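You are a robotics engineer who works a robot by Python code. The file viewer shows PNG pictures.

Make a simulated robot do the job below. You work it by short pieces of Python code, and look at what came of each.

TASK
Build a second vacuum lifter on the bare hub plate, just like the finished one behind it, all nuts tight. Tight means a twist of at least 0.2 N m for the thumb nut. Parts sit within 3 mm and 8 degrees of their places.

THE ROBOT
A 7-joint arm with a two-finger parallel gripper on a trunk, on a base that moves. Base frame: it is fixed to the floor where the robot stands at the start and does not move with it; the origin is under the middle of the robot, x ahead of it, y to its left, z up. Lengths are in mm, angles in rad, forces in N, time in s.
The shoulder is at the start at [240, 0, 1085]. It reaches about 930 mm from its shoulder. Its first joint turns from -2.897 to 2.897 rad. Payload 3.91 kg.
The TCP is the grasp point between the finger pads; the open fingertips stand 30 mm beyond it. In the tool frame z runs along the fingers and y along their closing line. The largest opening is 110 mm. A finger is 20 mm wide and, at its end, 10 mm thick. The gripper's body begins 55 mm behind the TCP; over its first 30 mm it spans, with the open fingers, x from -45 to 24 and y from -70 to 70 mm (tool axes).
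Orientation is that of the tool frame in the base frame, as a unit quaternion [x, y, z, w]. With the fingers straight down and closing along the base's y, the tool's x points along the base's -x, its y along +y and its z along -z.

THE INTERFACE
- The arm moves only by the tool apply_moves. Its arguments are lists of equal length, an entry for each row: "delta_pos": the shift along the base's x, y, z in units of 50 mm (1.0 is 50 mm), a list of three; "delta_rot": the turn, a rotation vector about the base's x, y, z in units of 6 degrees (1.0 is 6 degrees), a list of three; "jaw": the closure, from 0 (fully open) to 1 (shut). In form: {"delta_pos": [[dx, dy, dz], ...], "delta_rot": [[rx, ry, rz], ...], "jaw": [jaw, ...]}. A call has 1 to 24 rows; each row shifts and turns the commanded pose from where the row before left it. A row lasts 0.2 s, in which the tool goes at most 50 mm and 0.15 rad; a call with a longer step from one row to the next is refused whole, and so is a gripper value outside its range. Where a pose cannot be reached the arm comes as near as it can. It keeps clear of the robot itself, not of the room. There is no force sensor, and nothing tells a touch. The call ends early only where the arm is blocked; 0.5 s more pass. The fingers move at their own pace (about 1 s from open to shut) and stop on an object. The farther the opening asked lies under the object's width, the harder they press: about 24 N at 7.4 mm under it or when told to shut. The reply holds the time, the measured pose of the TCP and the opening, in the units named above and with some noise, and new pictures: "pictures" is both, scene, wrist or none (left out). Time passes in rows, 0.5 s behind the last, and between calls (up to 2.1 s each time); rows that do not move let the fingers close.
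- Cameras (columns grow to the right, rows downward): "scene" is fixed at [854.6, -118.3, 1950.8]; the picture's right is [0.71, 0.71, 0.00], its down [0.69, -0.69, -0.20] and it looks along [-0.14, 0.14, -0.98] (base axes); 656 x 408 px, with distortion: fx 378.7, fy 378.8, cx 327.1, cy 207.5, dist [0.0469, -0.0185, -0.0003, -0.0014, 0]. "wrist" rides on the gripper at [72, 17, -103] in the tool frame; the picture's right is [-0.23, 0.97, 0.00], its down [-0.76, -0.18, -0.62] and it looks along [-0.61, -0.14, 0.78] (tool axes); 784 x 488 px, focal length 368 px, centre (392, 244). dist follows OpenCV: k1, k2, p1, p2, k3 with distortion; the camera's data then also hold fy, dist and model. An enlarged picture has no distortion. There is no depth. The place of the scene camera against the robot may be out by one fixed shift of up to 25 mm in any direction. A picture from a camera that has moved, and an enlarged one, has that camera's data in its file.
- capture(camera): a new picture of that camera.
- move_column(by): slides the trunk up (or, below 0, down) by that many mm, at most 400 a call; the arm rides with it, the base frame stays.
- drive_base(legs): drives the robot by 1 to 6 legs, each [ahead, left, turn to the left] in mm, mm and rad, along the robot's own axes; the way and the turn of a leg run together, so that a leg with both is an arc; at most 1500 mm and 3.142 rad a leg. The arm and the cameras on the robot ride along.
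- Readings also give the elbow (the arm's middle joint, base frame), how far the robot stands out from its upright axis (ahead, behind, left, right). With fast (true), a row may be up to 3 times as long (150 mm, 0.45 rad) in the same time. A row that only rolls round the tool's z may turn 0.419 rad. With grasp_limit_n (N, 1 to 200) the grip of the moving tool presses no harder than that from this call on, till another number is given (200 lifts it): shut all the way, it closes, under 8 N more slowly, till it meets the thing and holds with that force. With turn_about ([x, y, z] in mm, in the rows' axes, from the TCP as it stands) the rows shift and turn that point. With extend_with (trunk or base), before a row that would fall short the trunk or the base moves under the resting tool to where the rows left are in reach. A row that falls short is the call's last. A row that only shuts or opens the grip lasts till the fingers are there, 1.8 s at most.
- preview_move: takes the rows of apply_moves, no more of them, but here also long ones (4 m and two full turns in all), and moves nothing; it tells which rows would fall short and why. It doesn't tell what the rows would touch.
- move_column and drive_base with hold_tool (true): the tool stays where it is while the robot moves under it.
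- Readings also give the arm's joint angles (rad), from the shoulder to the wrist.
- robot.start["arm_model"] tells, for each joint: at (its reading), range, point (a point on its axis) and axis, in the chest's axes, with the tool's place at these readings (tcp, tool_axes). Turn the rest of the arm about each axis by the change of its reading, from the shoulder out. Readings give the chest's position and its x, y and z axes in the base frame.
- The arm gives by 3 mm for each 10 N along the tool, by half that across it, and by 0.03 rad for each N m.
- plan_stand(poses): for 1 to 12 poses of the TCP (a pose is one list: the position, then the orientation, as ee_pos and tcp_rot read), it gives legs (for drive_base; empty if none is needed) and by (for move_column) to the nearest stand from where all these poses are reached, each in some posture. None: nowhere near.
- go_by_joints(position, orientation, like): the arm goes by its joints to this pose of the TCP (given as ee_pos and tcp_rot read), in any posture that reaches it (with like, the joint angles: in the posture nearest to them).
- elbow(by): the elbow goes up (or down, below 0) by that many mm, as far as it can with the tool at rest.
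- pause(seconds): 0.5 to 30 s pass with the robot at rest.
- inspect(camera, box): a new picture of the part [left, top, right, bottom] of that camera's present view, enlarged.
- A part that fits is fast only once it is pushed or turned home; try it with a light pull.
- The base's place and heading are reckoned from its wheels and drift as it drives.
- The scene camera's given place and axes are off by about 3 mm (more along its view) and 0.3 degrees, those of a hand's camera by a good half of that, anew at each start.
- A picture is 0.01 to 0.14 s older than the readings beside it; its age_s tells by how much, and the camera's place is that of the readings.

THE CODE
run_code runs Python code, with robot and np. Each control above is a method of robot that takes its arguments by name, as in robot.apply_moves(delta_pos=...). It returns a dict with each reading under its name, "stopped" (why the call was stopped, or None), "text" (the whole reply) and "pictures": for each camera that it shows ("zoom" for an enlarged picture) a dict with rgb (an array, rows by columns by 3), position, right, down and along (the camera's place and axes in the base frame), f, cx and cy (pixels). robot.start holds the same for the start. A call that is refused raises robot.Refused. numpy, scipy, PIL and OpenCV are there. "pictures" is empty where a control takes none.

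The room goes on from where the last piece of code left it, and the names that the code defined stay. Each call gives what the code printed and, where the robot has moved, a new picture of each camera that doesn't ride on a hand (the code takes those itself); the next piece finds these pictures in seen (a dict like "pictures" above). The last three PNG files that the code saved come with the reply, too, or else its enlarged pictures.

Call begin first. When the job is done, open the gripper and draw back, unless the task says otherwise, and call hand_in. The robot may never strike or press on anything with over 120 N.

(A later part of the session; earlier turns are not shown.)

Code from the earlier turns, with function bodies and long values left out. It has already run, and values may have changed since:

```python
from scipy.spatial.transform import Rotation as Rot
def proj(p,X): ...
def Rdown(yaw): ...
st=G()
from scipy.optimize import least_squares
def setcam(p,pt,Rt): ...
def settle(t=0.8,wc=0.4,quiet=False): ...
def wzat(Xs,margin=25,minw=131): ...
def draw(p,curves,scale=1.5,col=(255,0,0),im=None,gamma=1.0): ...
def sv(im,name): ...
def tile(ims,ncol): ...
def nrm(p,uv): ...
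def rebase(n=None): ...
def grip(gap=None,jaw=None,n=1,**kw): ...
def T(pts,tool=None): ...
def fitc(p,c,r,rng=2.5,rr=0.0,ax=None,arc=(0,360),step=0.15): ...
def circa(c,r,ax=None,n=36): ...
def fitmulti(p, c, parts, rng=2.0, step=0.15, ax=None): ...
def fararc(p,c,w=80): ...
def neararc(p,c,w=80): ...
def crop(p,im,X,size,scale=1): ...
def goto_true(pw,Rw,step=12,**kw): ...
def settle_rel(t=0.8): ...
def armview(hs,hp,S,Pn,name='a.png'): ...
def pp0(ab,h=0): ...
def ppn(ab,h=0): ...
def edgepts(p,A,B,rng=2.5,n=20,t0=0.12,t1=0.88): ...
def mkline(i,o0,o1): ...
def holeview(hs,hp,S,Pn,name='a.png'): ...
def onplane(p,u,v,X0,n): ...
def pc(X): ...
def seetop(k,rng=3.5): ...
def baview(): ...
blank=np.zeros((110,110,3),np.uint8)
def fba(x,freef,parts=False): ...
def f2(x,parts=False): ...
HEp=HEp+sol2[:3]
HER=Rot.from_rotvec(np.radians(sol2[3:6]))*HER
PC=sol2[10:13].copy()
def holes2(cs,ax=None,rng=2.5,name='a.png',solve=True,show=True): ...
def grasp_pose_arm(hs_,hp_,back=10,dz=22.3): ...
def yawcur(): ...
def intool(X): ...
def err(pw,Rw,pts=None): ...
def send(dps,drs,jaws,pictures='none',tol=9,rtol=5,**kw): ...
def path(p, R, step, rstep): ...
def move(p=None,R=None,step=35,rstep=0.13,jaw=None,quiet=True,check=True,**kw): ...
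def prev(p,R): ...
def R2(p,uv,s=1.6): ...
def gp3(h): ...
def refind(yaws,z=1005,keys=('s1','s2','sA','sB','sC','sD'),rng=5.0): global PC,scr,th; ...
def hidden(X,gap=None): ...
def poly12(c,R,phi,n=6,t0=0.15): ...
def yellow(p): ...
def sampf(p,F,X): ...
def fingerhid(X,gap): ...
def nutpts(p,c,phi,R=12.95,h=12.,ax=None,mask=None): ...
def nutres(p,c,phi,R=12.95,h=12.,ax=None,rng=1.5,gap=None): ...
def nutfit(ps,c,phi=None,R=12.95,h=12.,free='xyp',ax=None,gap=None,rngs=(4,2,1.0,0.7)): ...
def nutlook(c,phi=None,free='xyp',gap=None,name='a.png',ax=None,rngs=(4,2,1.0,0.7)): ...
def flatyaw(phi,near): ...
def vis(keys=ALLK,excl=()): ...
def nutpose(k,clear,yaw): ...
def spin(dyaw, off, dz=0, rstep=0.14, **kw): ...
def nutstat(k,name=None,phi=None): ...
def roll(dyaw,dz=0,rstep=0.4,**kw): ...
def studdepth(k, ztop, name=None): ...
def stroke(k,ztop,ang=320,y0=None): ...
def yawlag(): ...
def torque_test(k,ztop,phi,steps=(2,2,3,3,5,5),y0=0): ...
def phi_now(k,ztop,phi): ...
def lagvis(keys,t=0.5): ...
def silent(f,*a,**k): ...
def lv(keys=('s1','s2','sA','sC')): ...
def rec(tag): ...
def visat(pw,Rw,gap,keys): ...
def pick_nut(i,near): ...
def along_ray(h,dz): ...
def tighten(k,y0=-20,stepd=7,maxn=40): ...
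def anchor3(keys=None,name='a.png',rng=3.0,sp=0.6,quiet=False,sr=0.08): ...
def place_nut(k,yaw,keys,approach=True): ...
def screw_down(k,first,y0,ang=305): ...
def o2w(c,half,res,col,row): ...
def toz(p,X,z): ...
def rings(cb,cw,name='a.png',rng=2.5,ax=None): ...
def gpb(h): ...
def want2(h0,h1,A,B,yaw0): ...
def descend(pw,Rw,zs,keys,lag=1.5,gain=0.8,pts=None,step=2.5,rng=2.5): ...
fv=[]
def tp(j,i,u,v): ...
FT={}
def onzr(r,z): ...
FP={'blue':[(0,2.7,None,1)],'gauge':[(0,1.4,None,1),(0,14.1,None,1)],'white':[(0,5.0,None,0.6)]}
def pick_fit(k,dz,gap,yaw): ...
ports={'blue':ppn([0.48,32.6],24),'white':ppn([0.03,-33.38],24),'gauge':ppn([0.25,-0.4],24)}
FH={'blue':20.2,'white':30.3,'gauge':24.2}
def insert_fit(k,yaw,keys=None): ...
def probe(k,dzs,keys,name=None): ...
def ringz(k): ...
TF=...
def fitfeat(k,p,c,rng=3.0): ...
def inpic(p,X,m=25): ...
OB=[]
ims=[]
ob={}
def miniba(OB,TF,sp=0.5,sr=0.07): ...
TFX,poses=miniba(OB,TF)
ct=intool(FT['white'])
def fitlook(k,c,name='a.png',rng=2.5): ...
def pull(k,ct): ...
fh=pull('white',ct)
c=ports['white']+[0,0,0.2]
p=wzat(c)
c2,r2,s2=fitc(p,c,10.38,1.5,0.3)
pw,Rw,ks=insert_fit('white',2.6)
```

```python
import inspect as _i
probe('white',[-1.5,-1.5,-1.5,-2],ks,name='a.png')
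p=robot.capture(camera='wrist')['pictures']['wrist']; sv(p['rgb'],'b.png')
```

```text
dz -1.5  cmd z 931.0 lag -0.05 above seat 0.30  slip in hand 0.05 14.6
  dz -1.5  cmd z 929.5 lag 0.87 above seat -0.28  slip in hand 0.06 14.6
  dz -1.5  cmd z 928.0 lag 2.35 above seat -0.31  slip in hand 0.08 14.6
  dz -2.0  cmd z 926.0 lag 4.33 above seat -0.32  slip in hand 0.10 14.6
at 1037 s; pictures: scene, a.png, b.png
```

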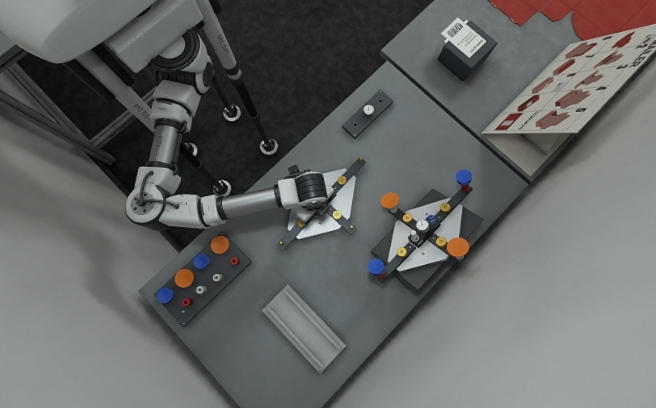

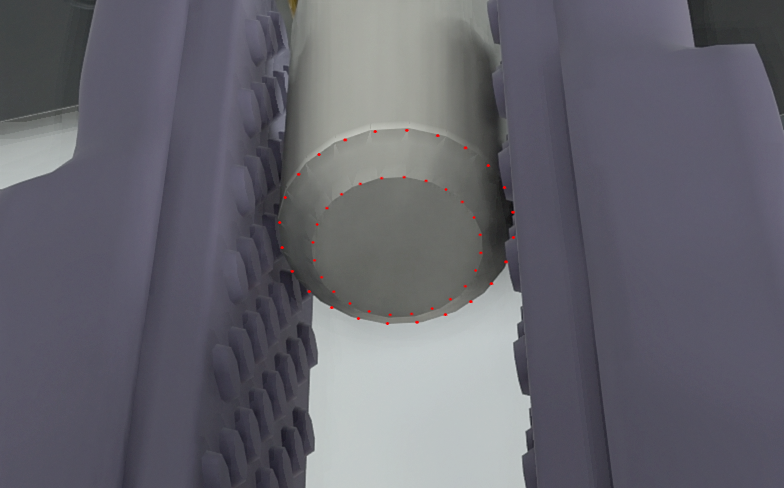

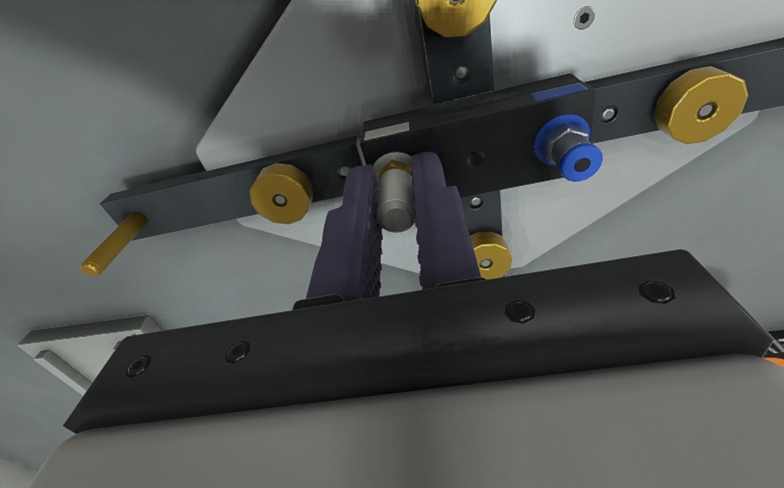

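```python
ims=[]
def snapb():
    p=wzat(np.array([ports['white']+[0,0,0],ports['white']+[-16,-16,-24],ports['gauge']+[-16,0,-24],ports['gauge']]),margin=12)
    ims.append(draw(p,[circa(ports['gauge'],3.0,n=16),circa(ports['white'],9.5,n=24)],1.0,gamma=0.6))
snapb()
probe('white',[4.4],ks); snapb()
probe('white',[1.5,1.5],ks); snapb()
for i,im in enumerate(ims): sv(im,'abc'[i]+'.png')
```

```text
dz 4.4  cmd z 930.4 lag -0.01 above seat -0.26  slip in hand 0.08 14.6
  dz 1.5  cmd z 931.9 lag -0.50 above seat 0.74  slip in hand 0.07 14.6
  dz 1.5  cmd z 933.4 lag -0.93 above seat 1.82  slip in hand 0.07 14.6
at 1041 s; pictures: scene, a.png, b.png, c.png
```

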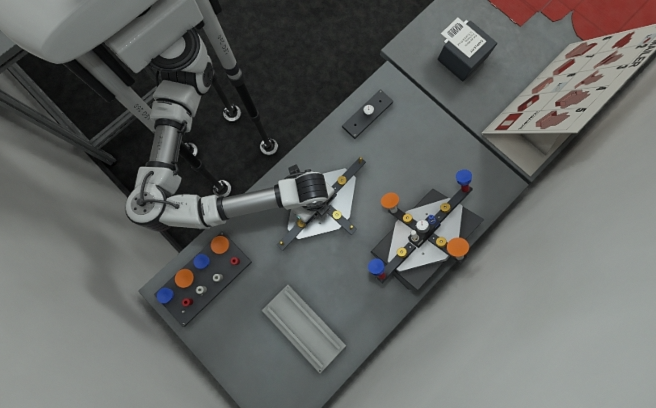

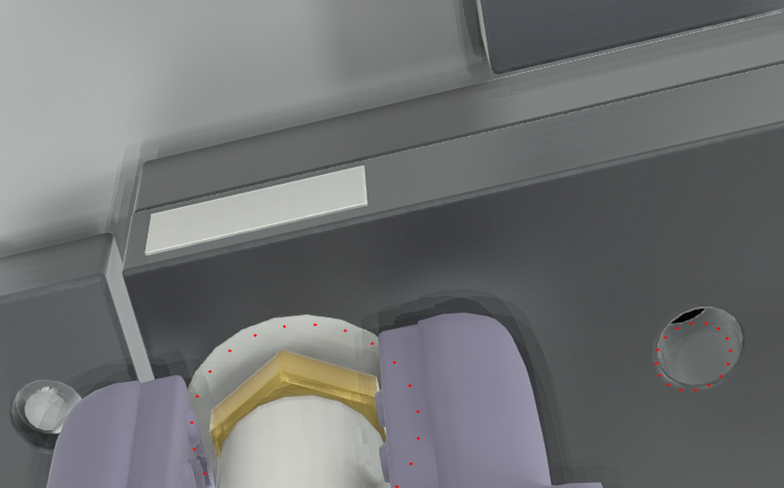

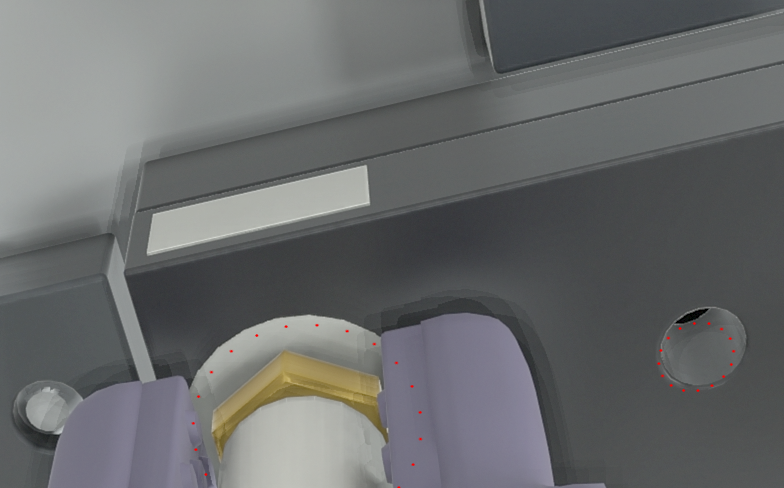

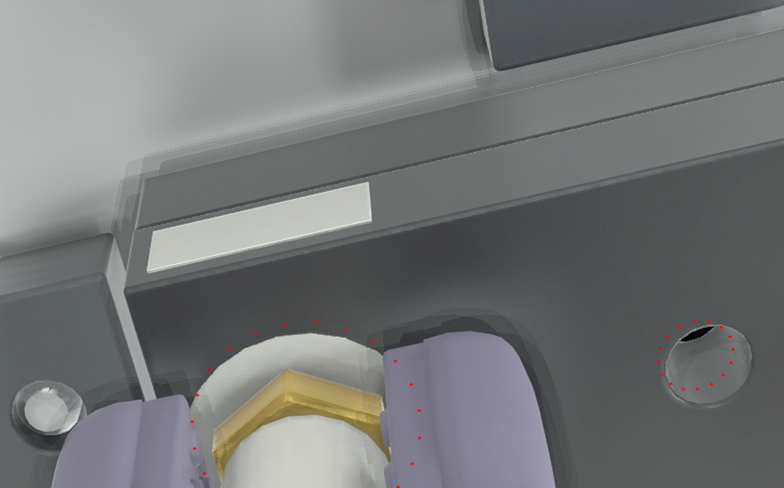

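```python
probe('white',[-3,-3,-2],ks)
probe('white',[4.8],ks); ims=[]; snapb(); sv(ims[0],'a.png')
grip(24); settle()
move(st.p+[0,0,15],step=5); settle(); anchor3(vis(),name='b.png',rng=2.5)
p=robot.capture(camera='wrist')['pictures']['wrist']; sv(p['rgb'],'c.png')
```

```text
dz -3.0  cmd z 930.4 lag 0.03 above seat -0.22  slip in hand 0.05 14.6
  dz -3.0  cmd z 927.4 lag 2.95 above seat -0.30  slip in hand 0.07 14.6
  dz -2.0  cmd z 925.4 lag 4.90 above seat -0.36  slip in hand 0.15 14.6
  dz 4.8  cmd z 930.2 lag 0.19 above seat -0.26  slip in hand 0.12 14.6
gap 24.4 t 1046.7
settled cmd [686.07   3.07 930.17] yaw 2.35 read-cmd [ 0.5   0.59 -2.08] [-0.29  0.14 -0.21] gap 24.4 q [0.995, 1.625, -1.471, 1.988, -1.482, 1.641, -2.183]
settled cmd [686.07   3.07 945.17] yaw 2.35 read-cmd [ 0.34 -0.62 -0.48] [-0.29  0.17 -0.19] gap 24.4 q [0.993, 1.644, -1.443, 1.983, -1.452, 1.66, -2.183]
   s1 off [ 0.71 -0.66  0.  ] score 1.77
   s2 off [ 0.29 -0.37  0.  ] score 0.83
   sA off [ 0.43 -0.41  0.  ] score 1.85
   sD off [ 0.35 -0.45  0.  ] score 1.60
  anchored [-0.4   0.43  0.06 -0.02 -0.02  0.02] res {'s1': 0.52, 's2': 0.05, 'sA': 0.02, 'sD': 0.06}  true-cmd [-0.19  0.06 -0.23] [-0.19  0.08 -0.1 ]
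at 1049 s; pictures: scene, a.png, b.png, c.png
```

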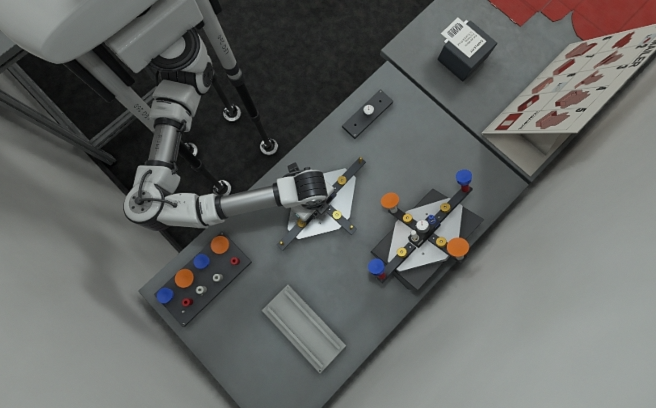

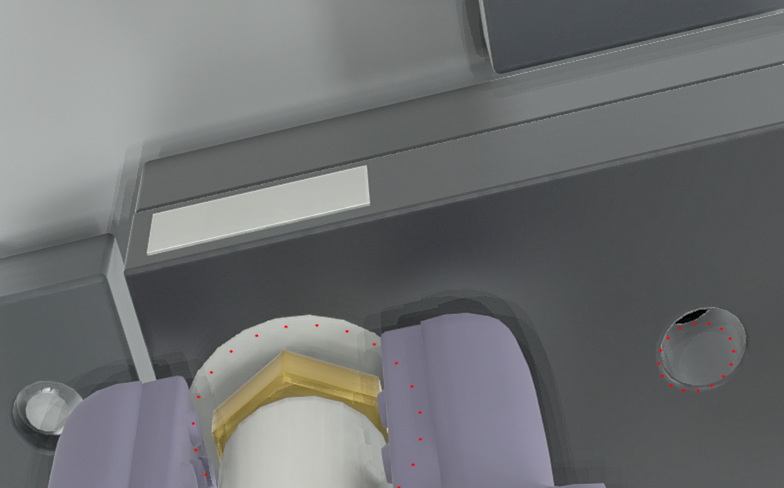

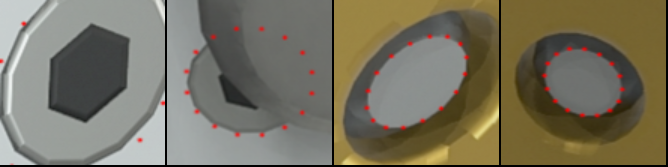

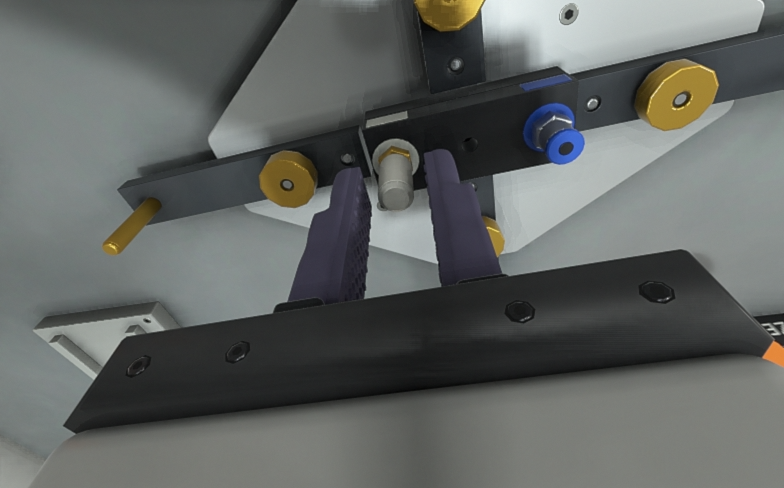

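```python
print(FP)
move([st.p[0],st.p[1],975],step=12)
move([PC[0]+5,PC[1],972],2.6,step=15); settle(); k_=vis(); print(k_); anchor3(k_,name='b.png',rng=2.5)
c=ports['gauge'].copy(); p=wzat(c,minw=131)
for r in (3.0,3.2,3.4,3.6):
    c1,s=fitmulti(p,c,[(0,r,None,1)],2.0); print(r,pc(c1),s)
sv(draw(p,[circa(c1,3.4,n=24)],1.0,gamma=0.5),'a.png')
```

```text
{'blue': [(0, 2.7, None, 1)], 'gauge': [(0, 1.4, None, 1), (0, 14.1, None, 1)], 'white': [(0, 5.0, None, 0.6)]}
settled cmd [689.17  35.5  972.  ] yaw 2.60 read-cmd [-0.94  0.69 -0.57] [-0.13  0.13  0.1 ] gap 24.4 q [0.911, 1.688, -1.405, 1.948, -1.4, 1.684, -2.133]
['s1', 'sA', 'sC', 'sD']
   s1 off [-0.78 -0.13  0.  ] score 1.52
   sA off [-0.78 -0.22  0.  ] score 1.83
   sC off [-1.06 -0.12  0.  ] score 1.70
   sD off [-0.99  0.17  0.  ] score 1.74
  anchored [ 0.69  0.14  0.42 -0.03 -0.03  0.04] res {'s1': 0.01, 'sA': 0.04, 'sC': 0.01, 'sD': 0.02}  true-cmd [0.13 0.55 0.08] [-0.1   0.05  0.1 ]
3.0 [-0.79  0.45 24.  ] 1.118392825126648
3.2 [-0.59  0.44 24.  ] 1.2603315114974976
3.4 [-0.34  0.35 24.  ] 1.300075888633728
3.6 [-0.12  0.33 24.  ] 1.2365254163742065
at 1052 s; pictures: scene, b.png, a.png
```

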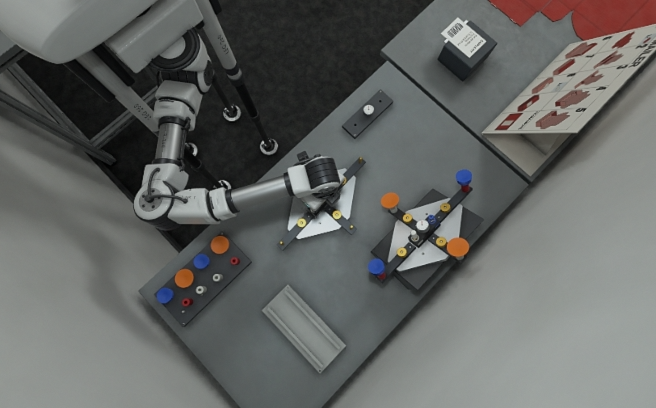

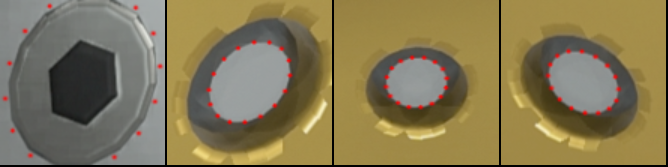

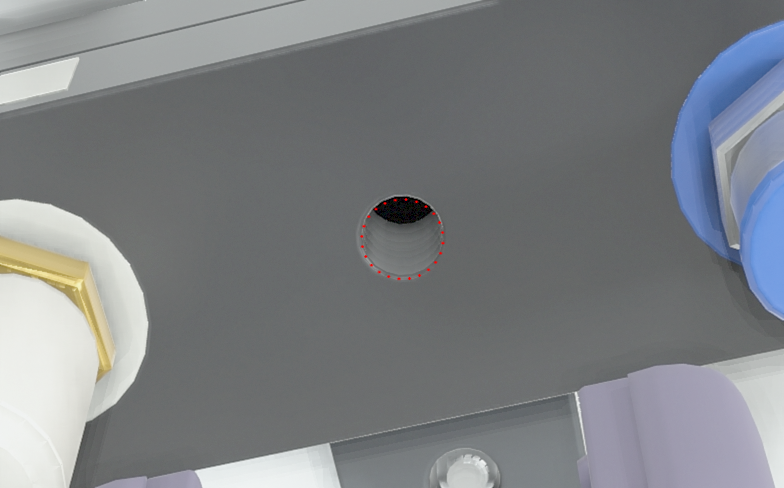

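```python
ports['gauge']=ppn([-0.2,0.3],24)
print(st.yawu)
move([st.p[0],st.p[1],985],step=20); grip(50)
c=FT['gauge'].copy()
move([c[0],c[1],985],-90); settle()
c=fitlook('gauge',c,'a.png')
p=robot.capture(camera='wrist')['pictures']['wrist']; sv(p['rgb'],'b.png')
```

```text
2.5999999999999943
gap 50.5 t 1053.6
settled cmd [581.58 333.04 985.  ] yaw -90.00 read-cmd [-1.45 -0.46 -1.11] [ 0.01 -0.   -0.08] gap 50.5 q [0.197, 1.911, -1.555, 1.861, -1.241, 1.489, 0.082]
   gauge [581.38 333.39 897.74] score 1.53 tool [ 0.62  0.67 86.6 ]
at 1057 s; pictures: scene, a.png, b.png
```

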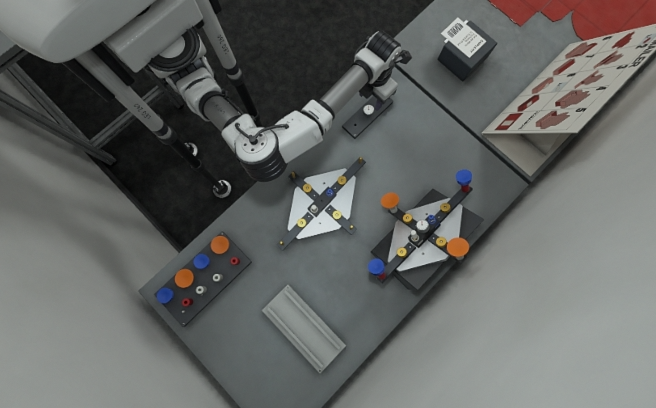

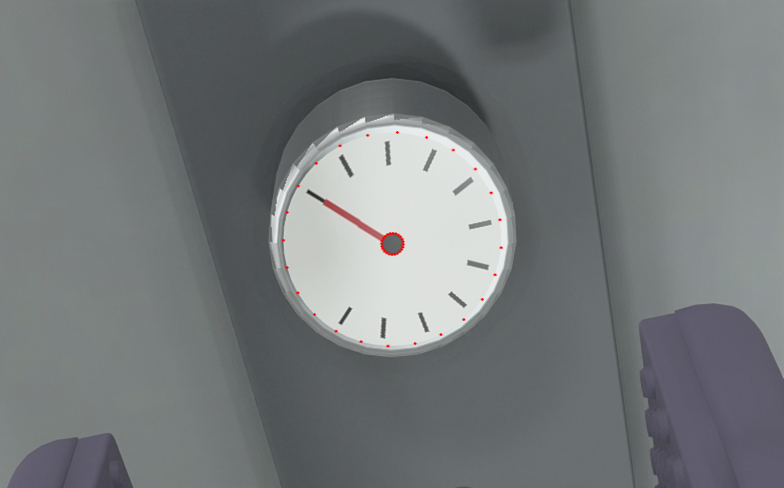

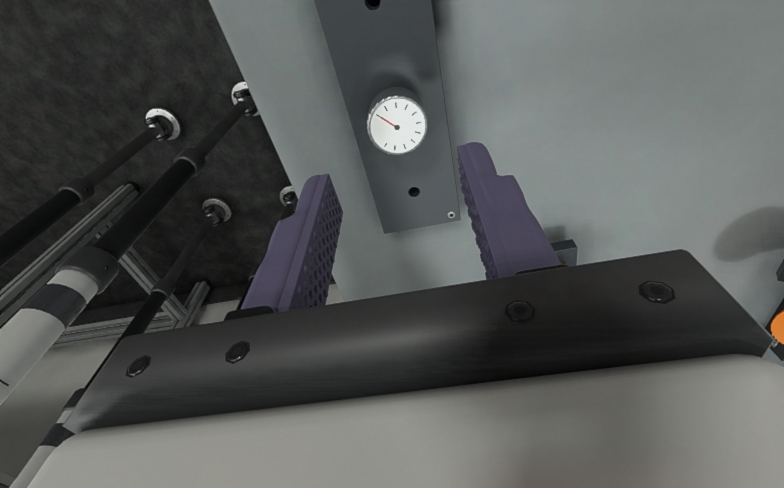

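```python
yaw=-90; dz=12
move(c+[0,0,48],yaw,step=15); settle(); c=fitlook('gauge',c,None)
goto_true(c+[0,0,dz+14],Rdown(yaw),step=10); settle(); c=fitlook('gauge',c,None)
e=c+[0,0,dz]-st.est[0]; e[:2]*=0.6; move(st.p+e,step=4); settle(); c=fitlook('gauge',c,'a.png')
p=robot.capture(camera='wrist')['pictures']['wrist']; sv(p['rgb'],'b.png')
```

```text
settled cmd [581.38 333.39 945.74] yaw -90.00 read-cmd [-0.94  0.53 -0.81] [ 0.03  0.02 -0.2 ] gap 50.5 q [0.185, 1.866, -1.621, 1.881, -1.302, 1.436, 0.101]
   gauge [581.36 333.21 897.74] score 1.85 tool [-0.51  0.55 47.51]
settled cmd [581.92 332.89 924.22] yaw -89.88 read-cmd [-0.69 -1.03 -0.22] [ 0.05 -0.02  0.15] gap 50.5 q [0.183, 1.841, -1.655, 1.895, -1.339, 1.408, 0.103]
   gauge [582.7  333.19 897.74] score 1.91 tool [ 0.91  1.19 26.36]
settled cmd [582.64 333.44 909.87] yaw -89.88 read-cmd [-0.85 -0.31  0.65] [-0.02 -0.01  0.23] gap 50.5 q [0.176, 1.824, -1.681, 1.894, -1.363, 1.391, 0.106]
   gauge [581.98 332.86 897.74] score 2.03 tool [-0.39 -0.15 12.52]
at 1063 s; pictures: scene, a.png, b.png
```

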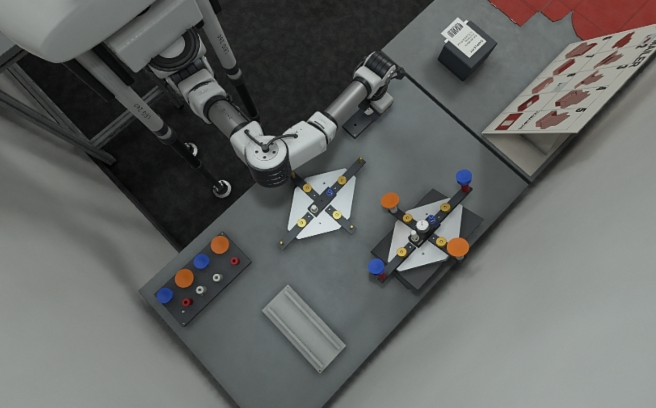

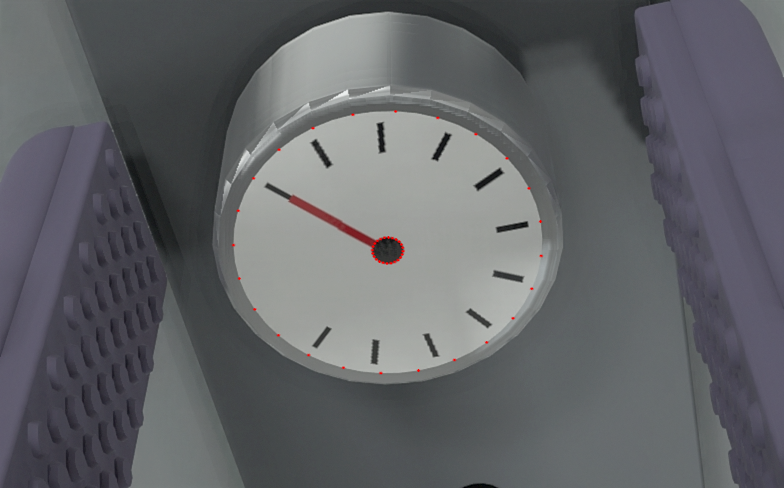

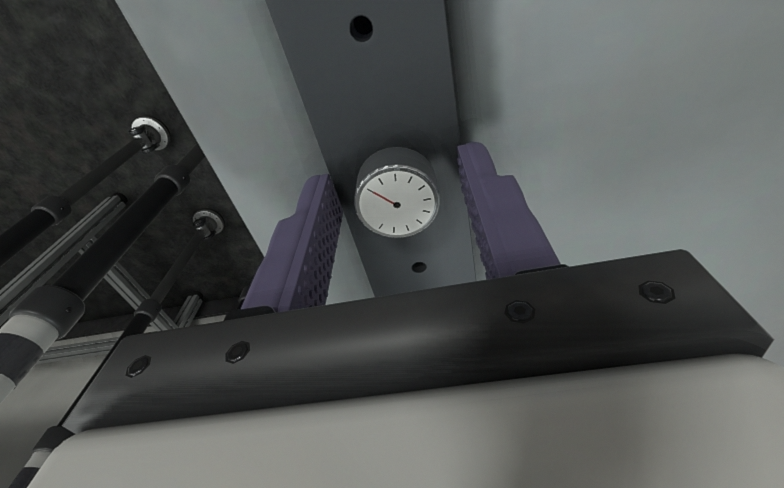

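```python
fh=pull('gauge',intool(c)); print(fh)
p=robot.capture(camera='wrist')['pictures']['wrist']; sv(p['rgb'],'b.png')
```

```text
gap 30.5 t 1063.7
settled cmd [582.64 333.44 909.87] yaw -89.88 read-cmd [-0.8  -0.31  0.55] [-0.02 -0.01  0.23] gap 30.5 q [0.176, 1.824, -1.681, 1.894, -1.363, 1.391, 0.106]
   gauge [581.95 332.81 897.68] score 1.95 tool [-0.44 -0.21 12.52]
settled cmd [582.64 333.44 913.87] yaw -89.88 read-cmd [-1.59  0.05 -0.94] [0.01 0.07 0.19] gap 30.5 q [0.176, 1.827, -1.676, 1.89, -1.356, 1.395, 0.103]
   gauge [581.47 333.03 900.78] score 1.96 tool [-0.44 -0.21 12.52]
settled cmd [582.64 333.44 927.87] yaw -89.88 read-cmd [-0.6   0.11 -0.6 ] [0.07 0.13 0.2 ] gap 30.5 q [0.18, 1.845, -1.651, 1.887, -1.332, 1.414, 0.099]
   gauge [582.05 333.07 914.99] score 1.98 tool [-0.44 -0.21 12.52]
settled cmd [582.64 333.44 995.  ] yaw -89.88 read-cmd [-0.04  0.18  0.18] [ 0.05 -0.    0.2 ] gap 30.5 q [0.195, 1.904, -1.52, 1.845, -1.236, 1.529, 0.073]
   gauge [582.41 333.11 982.59] score 1.97 tool [-0.44 -0.21 12.52]
[-0.44 -0.21 12.52]
at 1070 s; pictures: scene, c.png, b.png
```

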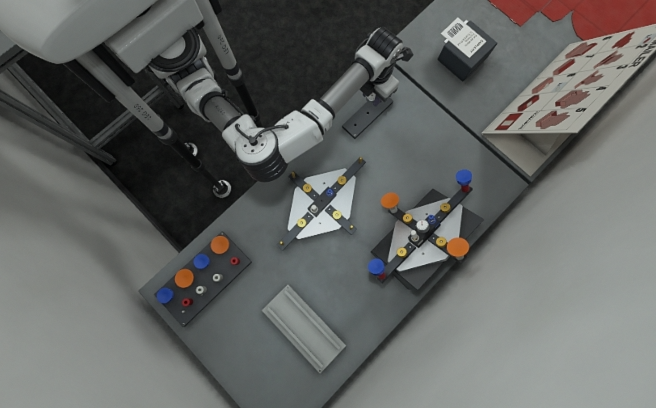

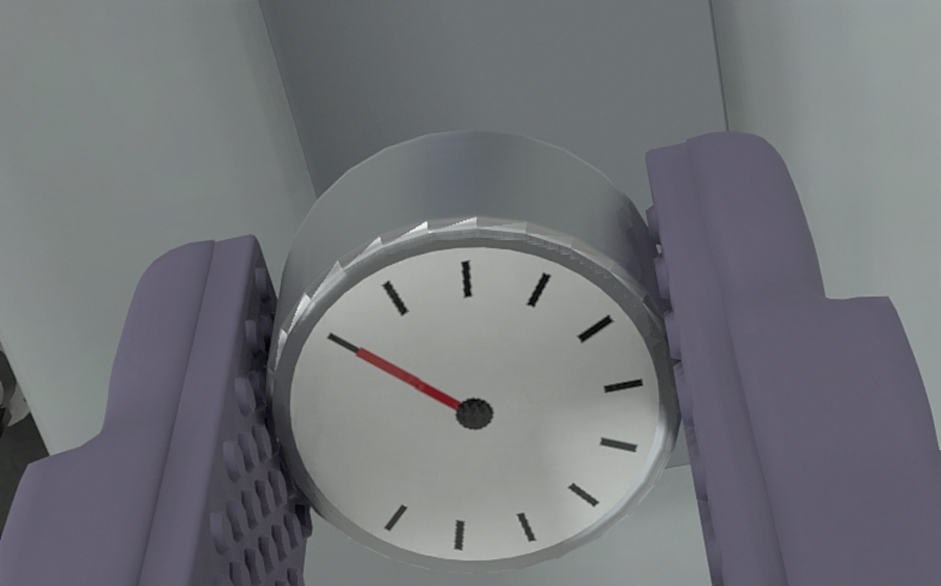

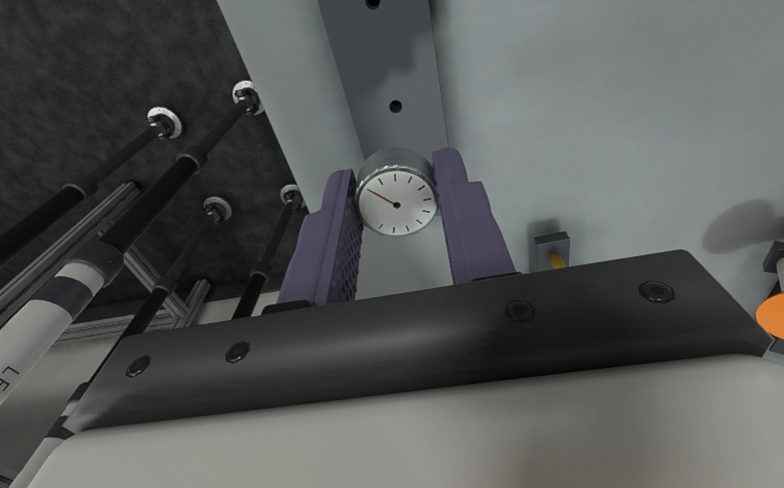

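```python
Rw=Rdown(-87.3); pw=ports['gauge']+[0,0,FH['gauge']]-Rw.apply(fh); print(pw)
move([pw[0],pw[1],995],-87.3,step=25); settle()
move([pw[0],pw[1],970],-87.3,step=12); settle(); ks=vis(); print(ks); anchor3(ks,name='b.png',rng=2.5)
p=robot.capture(camera='wrist')['pictures']['wrist']; sv(p['rgb'],'c.png')
```

```text
[684.15  36.24 934.63]
settled cmd [684.15  36.24 995.  ] yaw -87.30 read-cmd [ 0.37 -1.73 -0.42] [-0.26 -0.06 -0.27] gap 30.5 q [0.934, 1.813, -1.426, 1.948, -1.295, 1.616, -0.578]
settled cmd [684.15  36.24 970.  ] yaw -87.30 read-cmd [-1.42 -0.66  0.3 ] [-0.22  0.01 -0.28] gap 30.5 q [0.934, 1.785, -1.468, 1.97, -1.337, 1.583, -0.567]
['s1', 'sB', 'sC', 'sD']
   s1 off [-0.38  0.24  0.  ] score 1.31
   sB off [-0.28  0.26  0.  ] score 1.55
   sC off [-0.4   0.38  0.  ] score 1.86
   sD off [-0.25  0.56  0.  ] score 1.66
  anchored [ 0.32 -0.16  0.23 -0.05 -0.03 -0.05] res {'s1': 0.01, 'sB': 0.01, 'sC': 0.02, 'sD': 0.04}  true-cmd [-0.53 -0.56  0.41] [-0.19 -0.02 -0.22]
at 1075 s; pictures: scene, b.png, c.png
```

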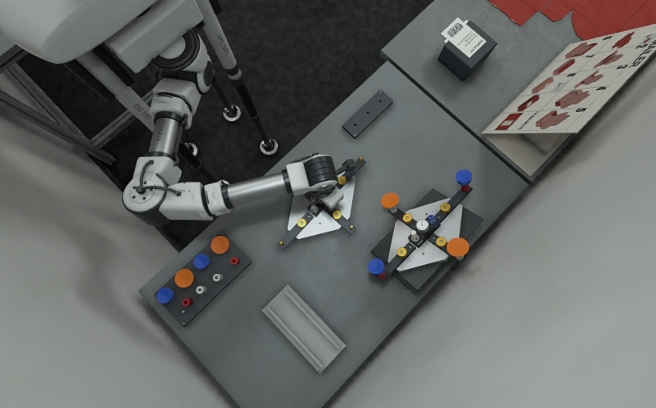

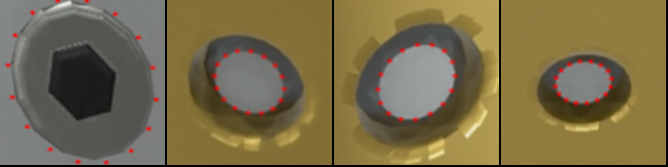

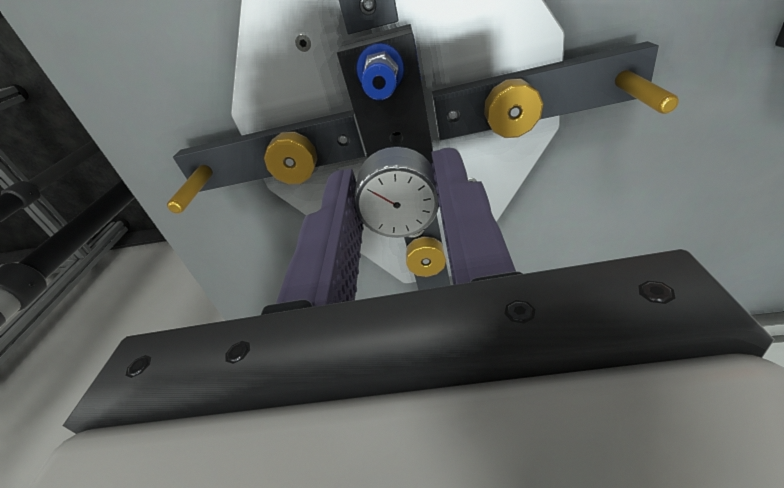

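```python
pw,Rw,ks=insert_fit('gauge',-87.3,keys=['s1','sB','sC'])
p=robot.capture(camera='wrist')['pictures']['wrist']; sv(p['rgb'],'c.png')
```

```text
settled cmd [684.68  36.81 959.23] yaw -87.08 read-cmd [-0.87 -1.24 -0.31] [-0.01  0.26  0.01] gap 30.5 q [0.934, 1.768, -1.487, 1.972, -1.351, 1.569, -0.578]
['s1', 'sB', 'sC']
   s1 off [0.27 0.54 0.  ] score 1.37
   sB off [0.21 0.65 0.  ] score 1.53
   sC off [0.15 0.39 0.  ] score 1.78
  anchored [-0.12 -0.46  0.1  -0.01  0.04  0.08] res {'s1': 0.0, 'sB': 0.03, 'sC': 0.03}  true-cmd [-0.64 -1.21 -0.09] [-0.01  0.19  0.08]
  anchored [ 0.37 -0.57 -0.58  0.   -0.01 -0.  ] res {'s1': 0.01, 'sB': 0.04, 'sC': 0.03}  true-cmd [-0.36 -1.33 -0.16] [ 0.05  0.01 -0.  ]
  z 949.6 err [ 0.59  0.22 -0.91] rot [ 0.09 -0.21 -0.08] true-cmd [ 0.1  -1.05 -1.07] 
  z 947.6 err [ 0.59  0.25 -0.01] rot [ 0.07 -0.22 -0.08] true-cmd [ 0.39 -0.91 -1.08] 
  z 945.6 err [-0.19  0.3   0.31] rot [ 0.09 -0.22 -0.07] true-cmd [-0.09 -0.74 -0.77] 
  z 943.6 err [-0.17  0.35  0.27] rot [ 0.09 -0.2  -0.08] true-cmd [-0.17 -0.54 -0.5 ] 
  z 941.6 err [-0.11  0.13  0.2 ] rot [ 0.07 -0.19 -0.09] true-cmd [-0.19 -0.58 -0.3 ] 
  z 939.6 err [-0.13 -0.17 -0.06] rot [-0.01 -0.18 -0.08] true-cmd [-0.27 -0.82 -0.36] 
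  z 937.6 err [ 0.23 -0.09  0.08] rot [ 0.01 -0.15 -0.06] true-cmd [ 0.03 -0.83 -0.28] 
  z 935.6 err [ 0.19 -0.16 -0.74] rot [ 0.13 -0.16 -0.09] true-cmd [ 0.1  -0.94 -1.02] 
   gauge [684.19  35.66 922.37] score 1.86 tool [-0.44 -0.21 12.52]
above seat 0.2550695351282677 [ 0.02  0.16 48.56]
at 1087 s; pictures: scene, b.png, a.png, c.png
```

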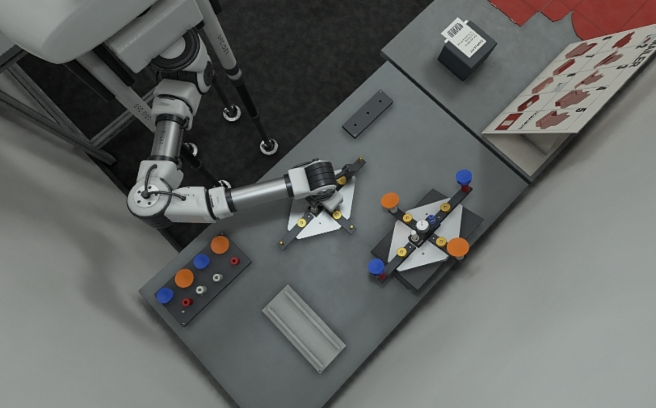

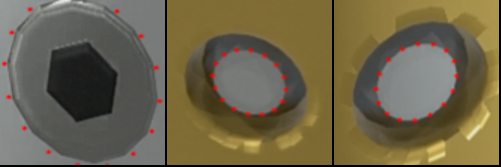

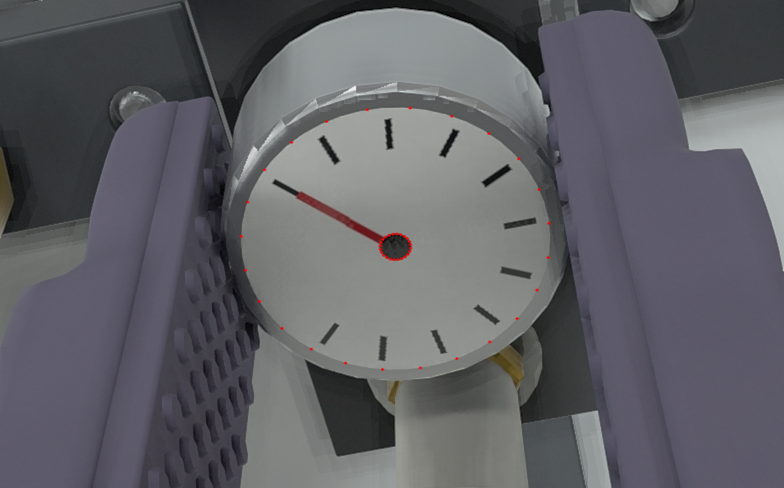

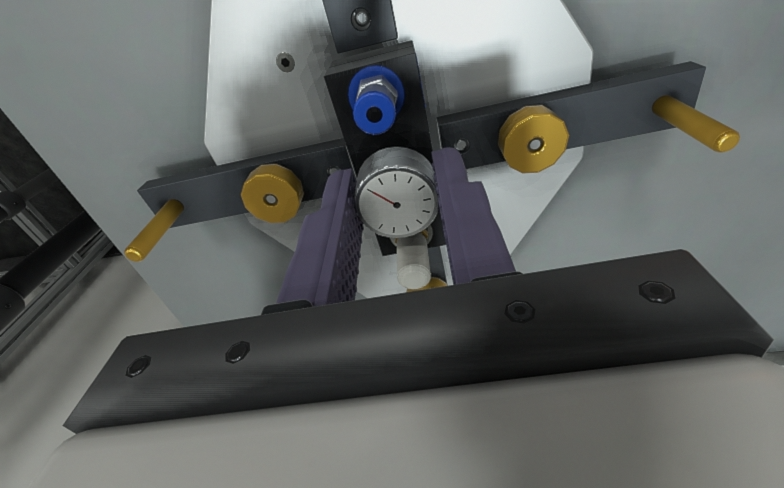

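```python
probe('gauge',[-1.5,-1.5,-2,-2,-2,-1.5],ks,name='a.png')
```

```text
dz -1.5  cmd z 934.4 lag -0.53 above seat -0.75  slip in hand -0.01 30.5
  dz -1.5  cmd z 932.9 lag 1.00 above seat -0.72  slip in hand -0.01 30.5
  dz -2.0  cmd z 930.9 lag 2.99 above seat -0.74  slip in hand -0.01 30.5
  dz -2.0  cmd z 928.9 lag 4.91 above seat -0.81  slip in hand 0.01 30.5
  dz -2.0  cmd z 926.9 lag 6.84 above seat -0.88  slip in hand 0.05 30.5
STOPPED/SHORT 9.38529850486592 0.09051010238002025 clock: 1092.8
ee_pos: [683.7, 35.8, 934.7]
tcp_rot: [0.691, 0.723, 0.002, 0.001]
finger_gap: 30.5
joint angles: [0.934, 1.74, -1.536, 1.991, -1.407, 1.529, -0.56]
elbow: [476.1, -260.0, 1143.5]
joints allow a turn about the tool's z of: [3.665, -2.443]
trunk travel left (down, up): [-600.0, 82.0]
robot x, y, heading: [-2.7, 7.3, -0.003]
stands out: [743.0, 340.0, 340.0, 340.0]
chest position: [136.6, 2.4, 1084.0]
chest axes: [[1.0, -0.0011, 0.0013], [0.0011, 1.0, 0.0002], [-0.0013, -0.0002, 1.0]]
Traceback (most recent call last):
  File "code128", line 1, in <module>
    probe('gauge',[-1.5,-1.5,-2,-2,-2,-1.5],ks,name='a.png')
    ~~~~~^^^^^^^^^^^^^^^^^^^^^^^^^^^^^^^^^^^^^^^^^^^^^^^^^^^
  File "code113", line 3, in probe
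    move(st.p+[0,0,dz],step=2); settle(0.6,quiet=True); silent(anchor3,keys,name=None,rng=2.5,sp=0.8)
    ~~~~^^^^^^^^^^^^^^^^^^^^^^
  File "code61", line 35, in move
    r=send(a,b,[st.jaw if jaw is None else jaw]*len(a),**kw)
  File "code61", line 16, in send
    print('STOPPED/SHORT',ep,er,r['text']); raise RuntimeError('stopped')
                                            ^^^^^^^^^^^^^^^^^^^^^^^^^^^^^
RuntimeError: stopped
at 1093 s; pictures: scene, a.png
```

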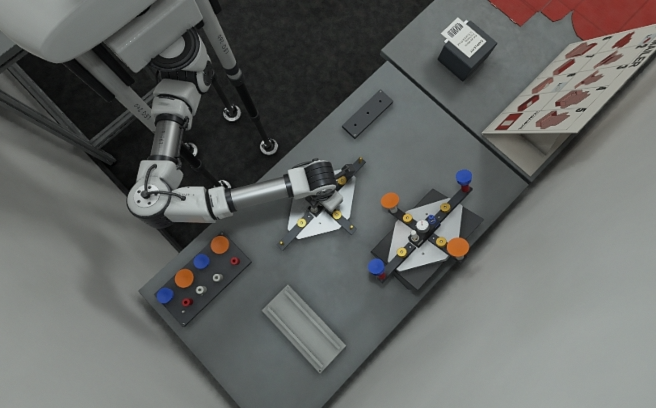

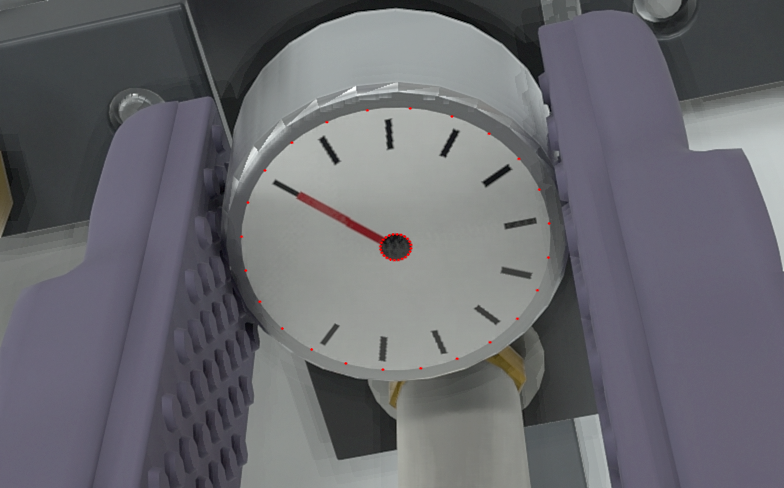

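```python
print(st.p)
move(st.p+[0,0,4.5],step=2.5); settle(0.6); silent(anchor3,ks,name=None,rng=2.5); print(st.est[0]-st.p)
```

```text
[684.24  37.03 925.41]
settled cmd [684.24  37.03 929.91] yaw -87.38 read-cmd [-0.38 -1.29  4.03] [ 0.14 -0.08 -0.03] gap 30.5 q [0.934, 1.74, -1.536, 1.993, -1.405, 1.529, -0.56]
[-0.13 -1.35  3.68]
at 1094 s; pictures: scene, 2940_zoom.png, 2941_zoom.png, 2942_zoom.png
```

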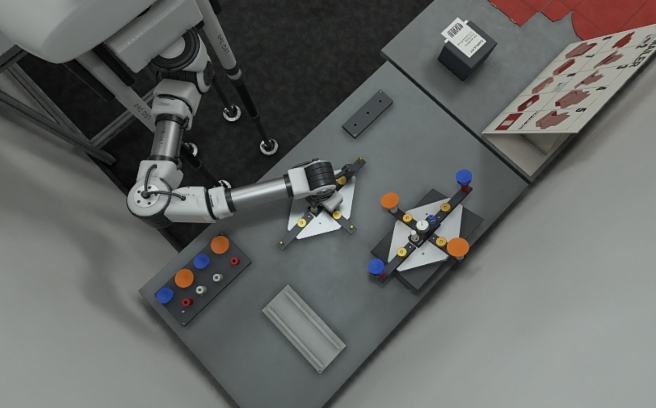

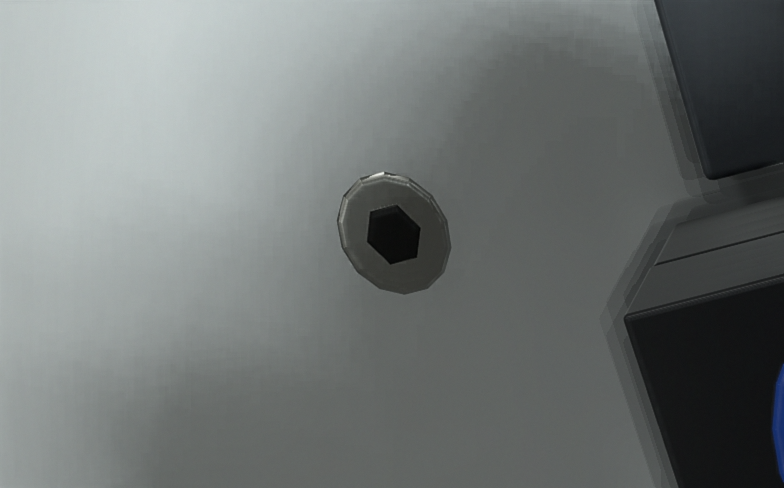

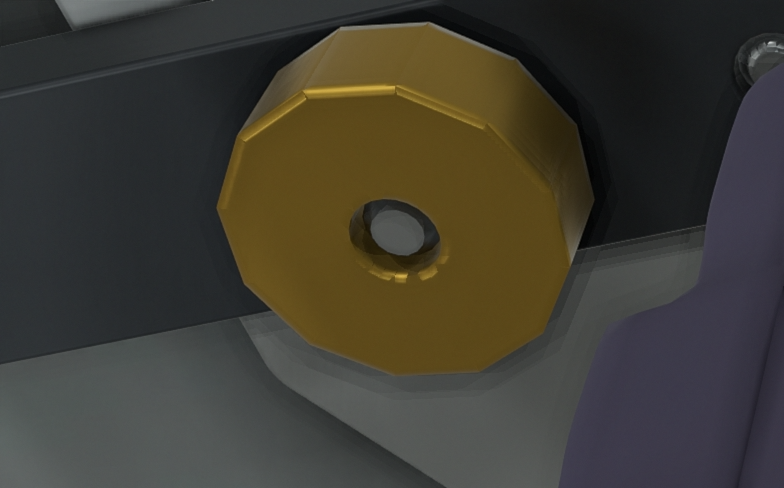

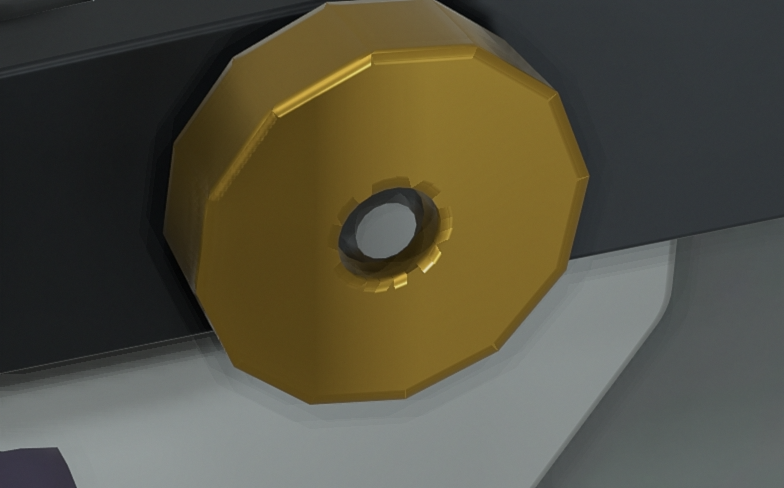

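```python
def bluez():
    c0=ports['blue']+[0,0,FH['blue']]
    c=silent(fitlook,'blue',c0,None,3.5); q=pc(c); print('   blue top (assumed z)',q); return q
bluez()
for dz in (4,1.5,1.5,1.0):
    probe('gauge',[dz],ks); bluez()
p=robot.capture(camera='wrist')['pictures']['wrist']; sv(p['rgb'],'c.png'); sv(st.nim,'a.png')
```

```text
blue top (assumed z) [-0.11 33.32 44.2 ]
  dz 4.0  cmd z 933.9 lag -0.09 above seat -0.81  slip in hand 0.07 30.5
   blue top (assumed z) [-0.16 33.38 44.2 ]
  dz 1.5  cmd z 935.4 lag -0.81 above seat -0.03  slip in hand 0.07 30.5
   blue top (assumed z) [-0.22 33.1  44.2 ]
  dz 1.5  cmd z 936.9 lag -0.94 above seat 1.34  slip in hand 0.07 30.5
   blue top (assumed z) [-0.3  32.56 44.2 ]
  dz 1.0  cmd z 937.9 lag -1.96 above seat 1.32  slip in hand 0.07 30.5
   blue top (assumed z) [-0.33 32.6  44.2 ]
at 1098 s; pictures: scene, c.png, a.png
```

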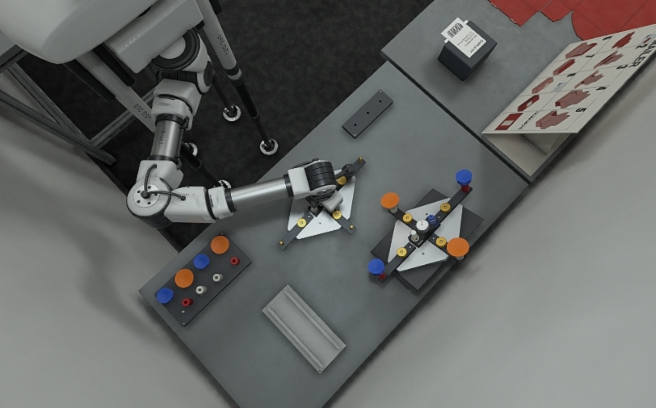

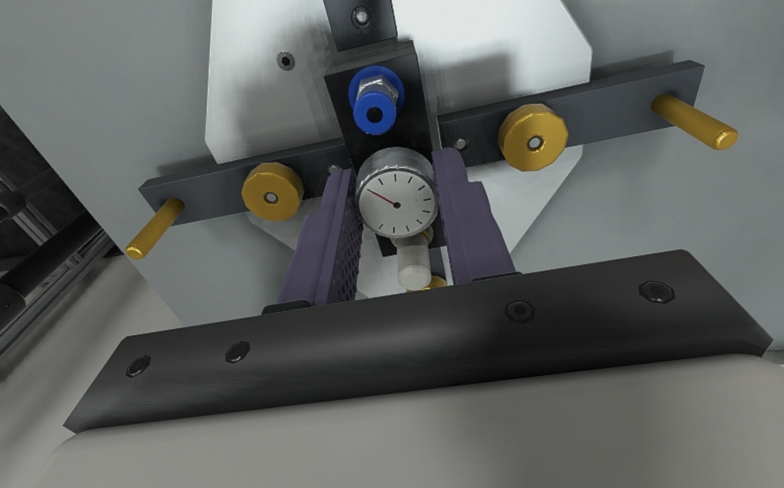

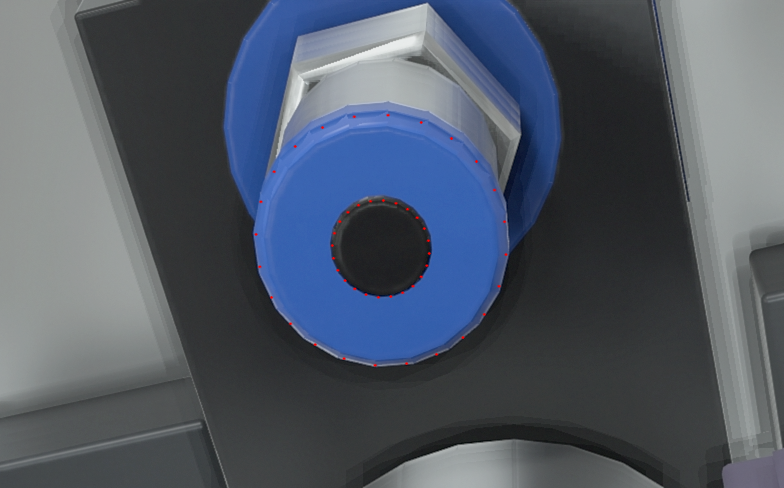

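```python
probe('gauge',[-3.5,-3,-2],ks); bluez()
probe('gauge',[4.3],ks); bluez()
grip(46); settle(); silent(anchor3,ks,name=None,rng=2.5); bluez()
move(st.p+[0,0,25],step=6); settle(); anchor3(['s1','sB','sC'],name=None,rng=2.5); bluez()
c=fitlook('gauge',ports['gauge']+[0,0,FH['gauge']-0.7],'a.png'); print(pc(c))
p=robot.capture(camera='wrist')['pictures']['wrist']; sv(p['rgb'],'c.png')
```

```text
dz -3.5  cmd z 934.4 lag -0.55 above seat -0.77  slip in hand 0.07 30.5
  dz -3.0  cmd z 931.4 lag 2.35 above seat -0.87  slip in hand 0.07 30.5
  dz -2.0  cmd z 929.4 lag 4.38 above seat -0.84  slip in hand 0.07 30.5
   blue top (assumed z) [-0.01 33.42 44.2 ]
  dz 4.3  cmd z 933.7 lag 0.13 above seat -0.79  slip in hand 0.07 30.5
   blue top (assumed z) [ 0.02 33.43 44.2 ]
gap 45.8 t 1103.8
settled cmd [684.24  37.03 933.71] yaw -87.38 read-cmd [-0.59 -0.38 -0.51] [ 0.01 -0.04 -0.08] gap 45.8 q [0.932, 1.744, -1.536, 1.991, -1.403, 1.531, -0.557]
   blue top (assumed z) [-0.05 33.33 44.2 ]
settled cmd [684.24  37.03 958.71] yaw -87.38 read-cmd [ 0.45 -1.23 -0.78] [-0.01 -0.03 -0.03] gap 45.8 q [0.934, 1.773, -1.492, 1.977, -1.358, 1.562, -0.567]
   s1 off [-0.29  0.53  0.  ] score 1.36
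   sB off [-0.23  0.55  0.  ] score 1.55
   sC off [-0.29  0.59  0.  ] score 1.80
  anchored [ 0.26 -0.51  0.07 -0.01 -0.01 -0.02] res {'s1': 0.01, 'sB': 0.01, 'sC': 0.01}  true-cmd [ 0.53 -1.26 -0.4 ] [-0.02 -0.03 -0.04]
   blue top (assumed z) [-0.02 33.3  44.2 ]
   gauge [684.13  35.46 921.41] score 1.84 tool [-0.27 -0.79 36.9 ]
[-0.05 -0.04 47.6 ]
at 1107 s; pictures: scene, a.png, c.png
```

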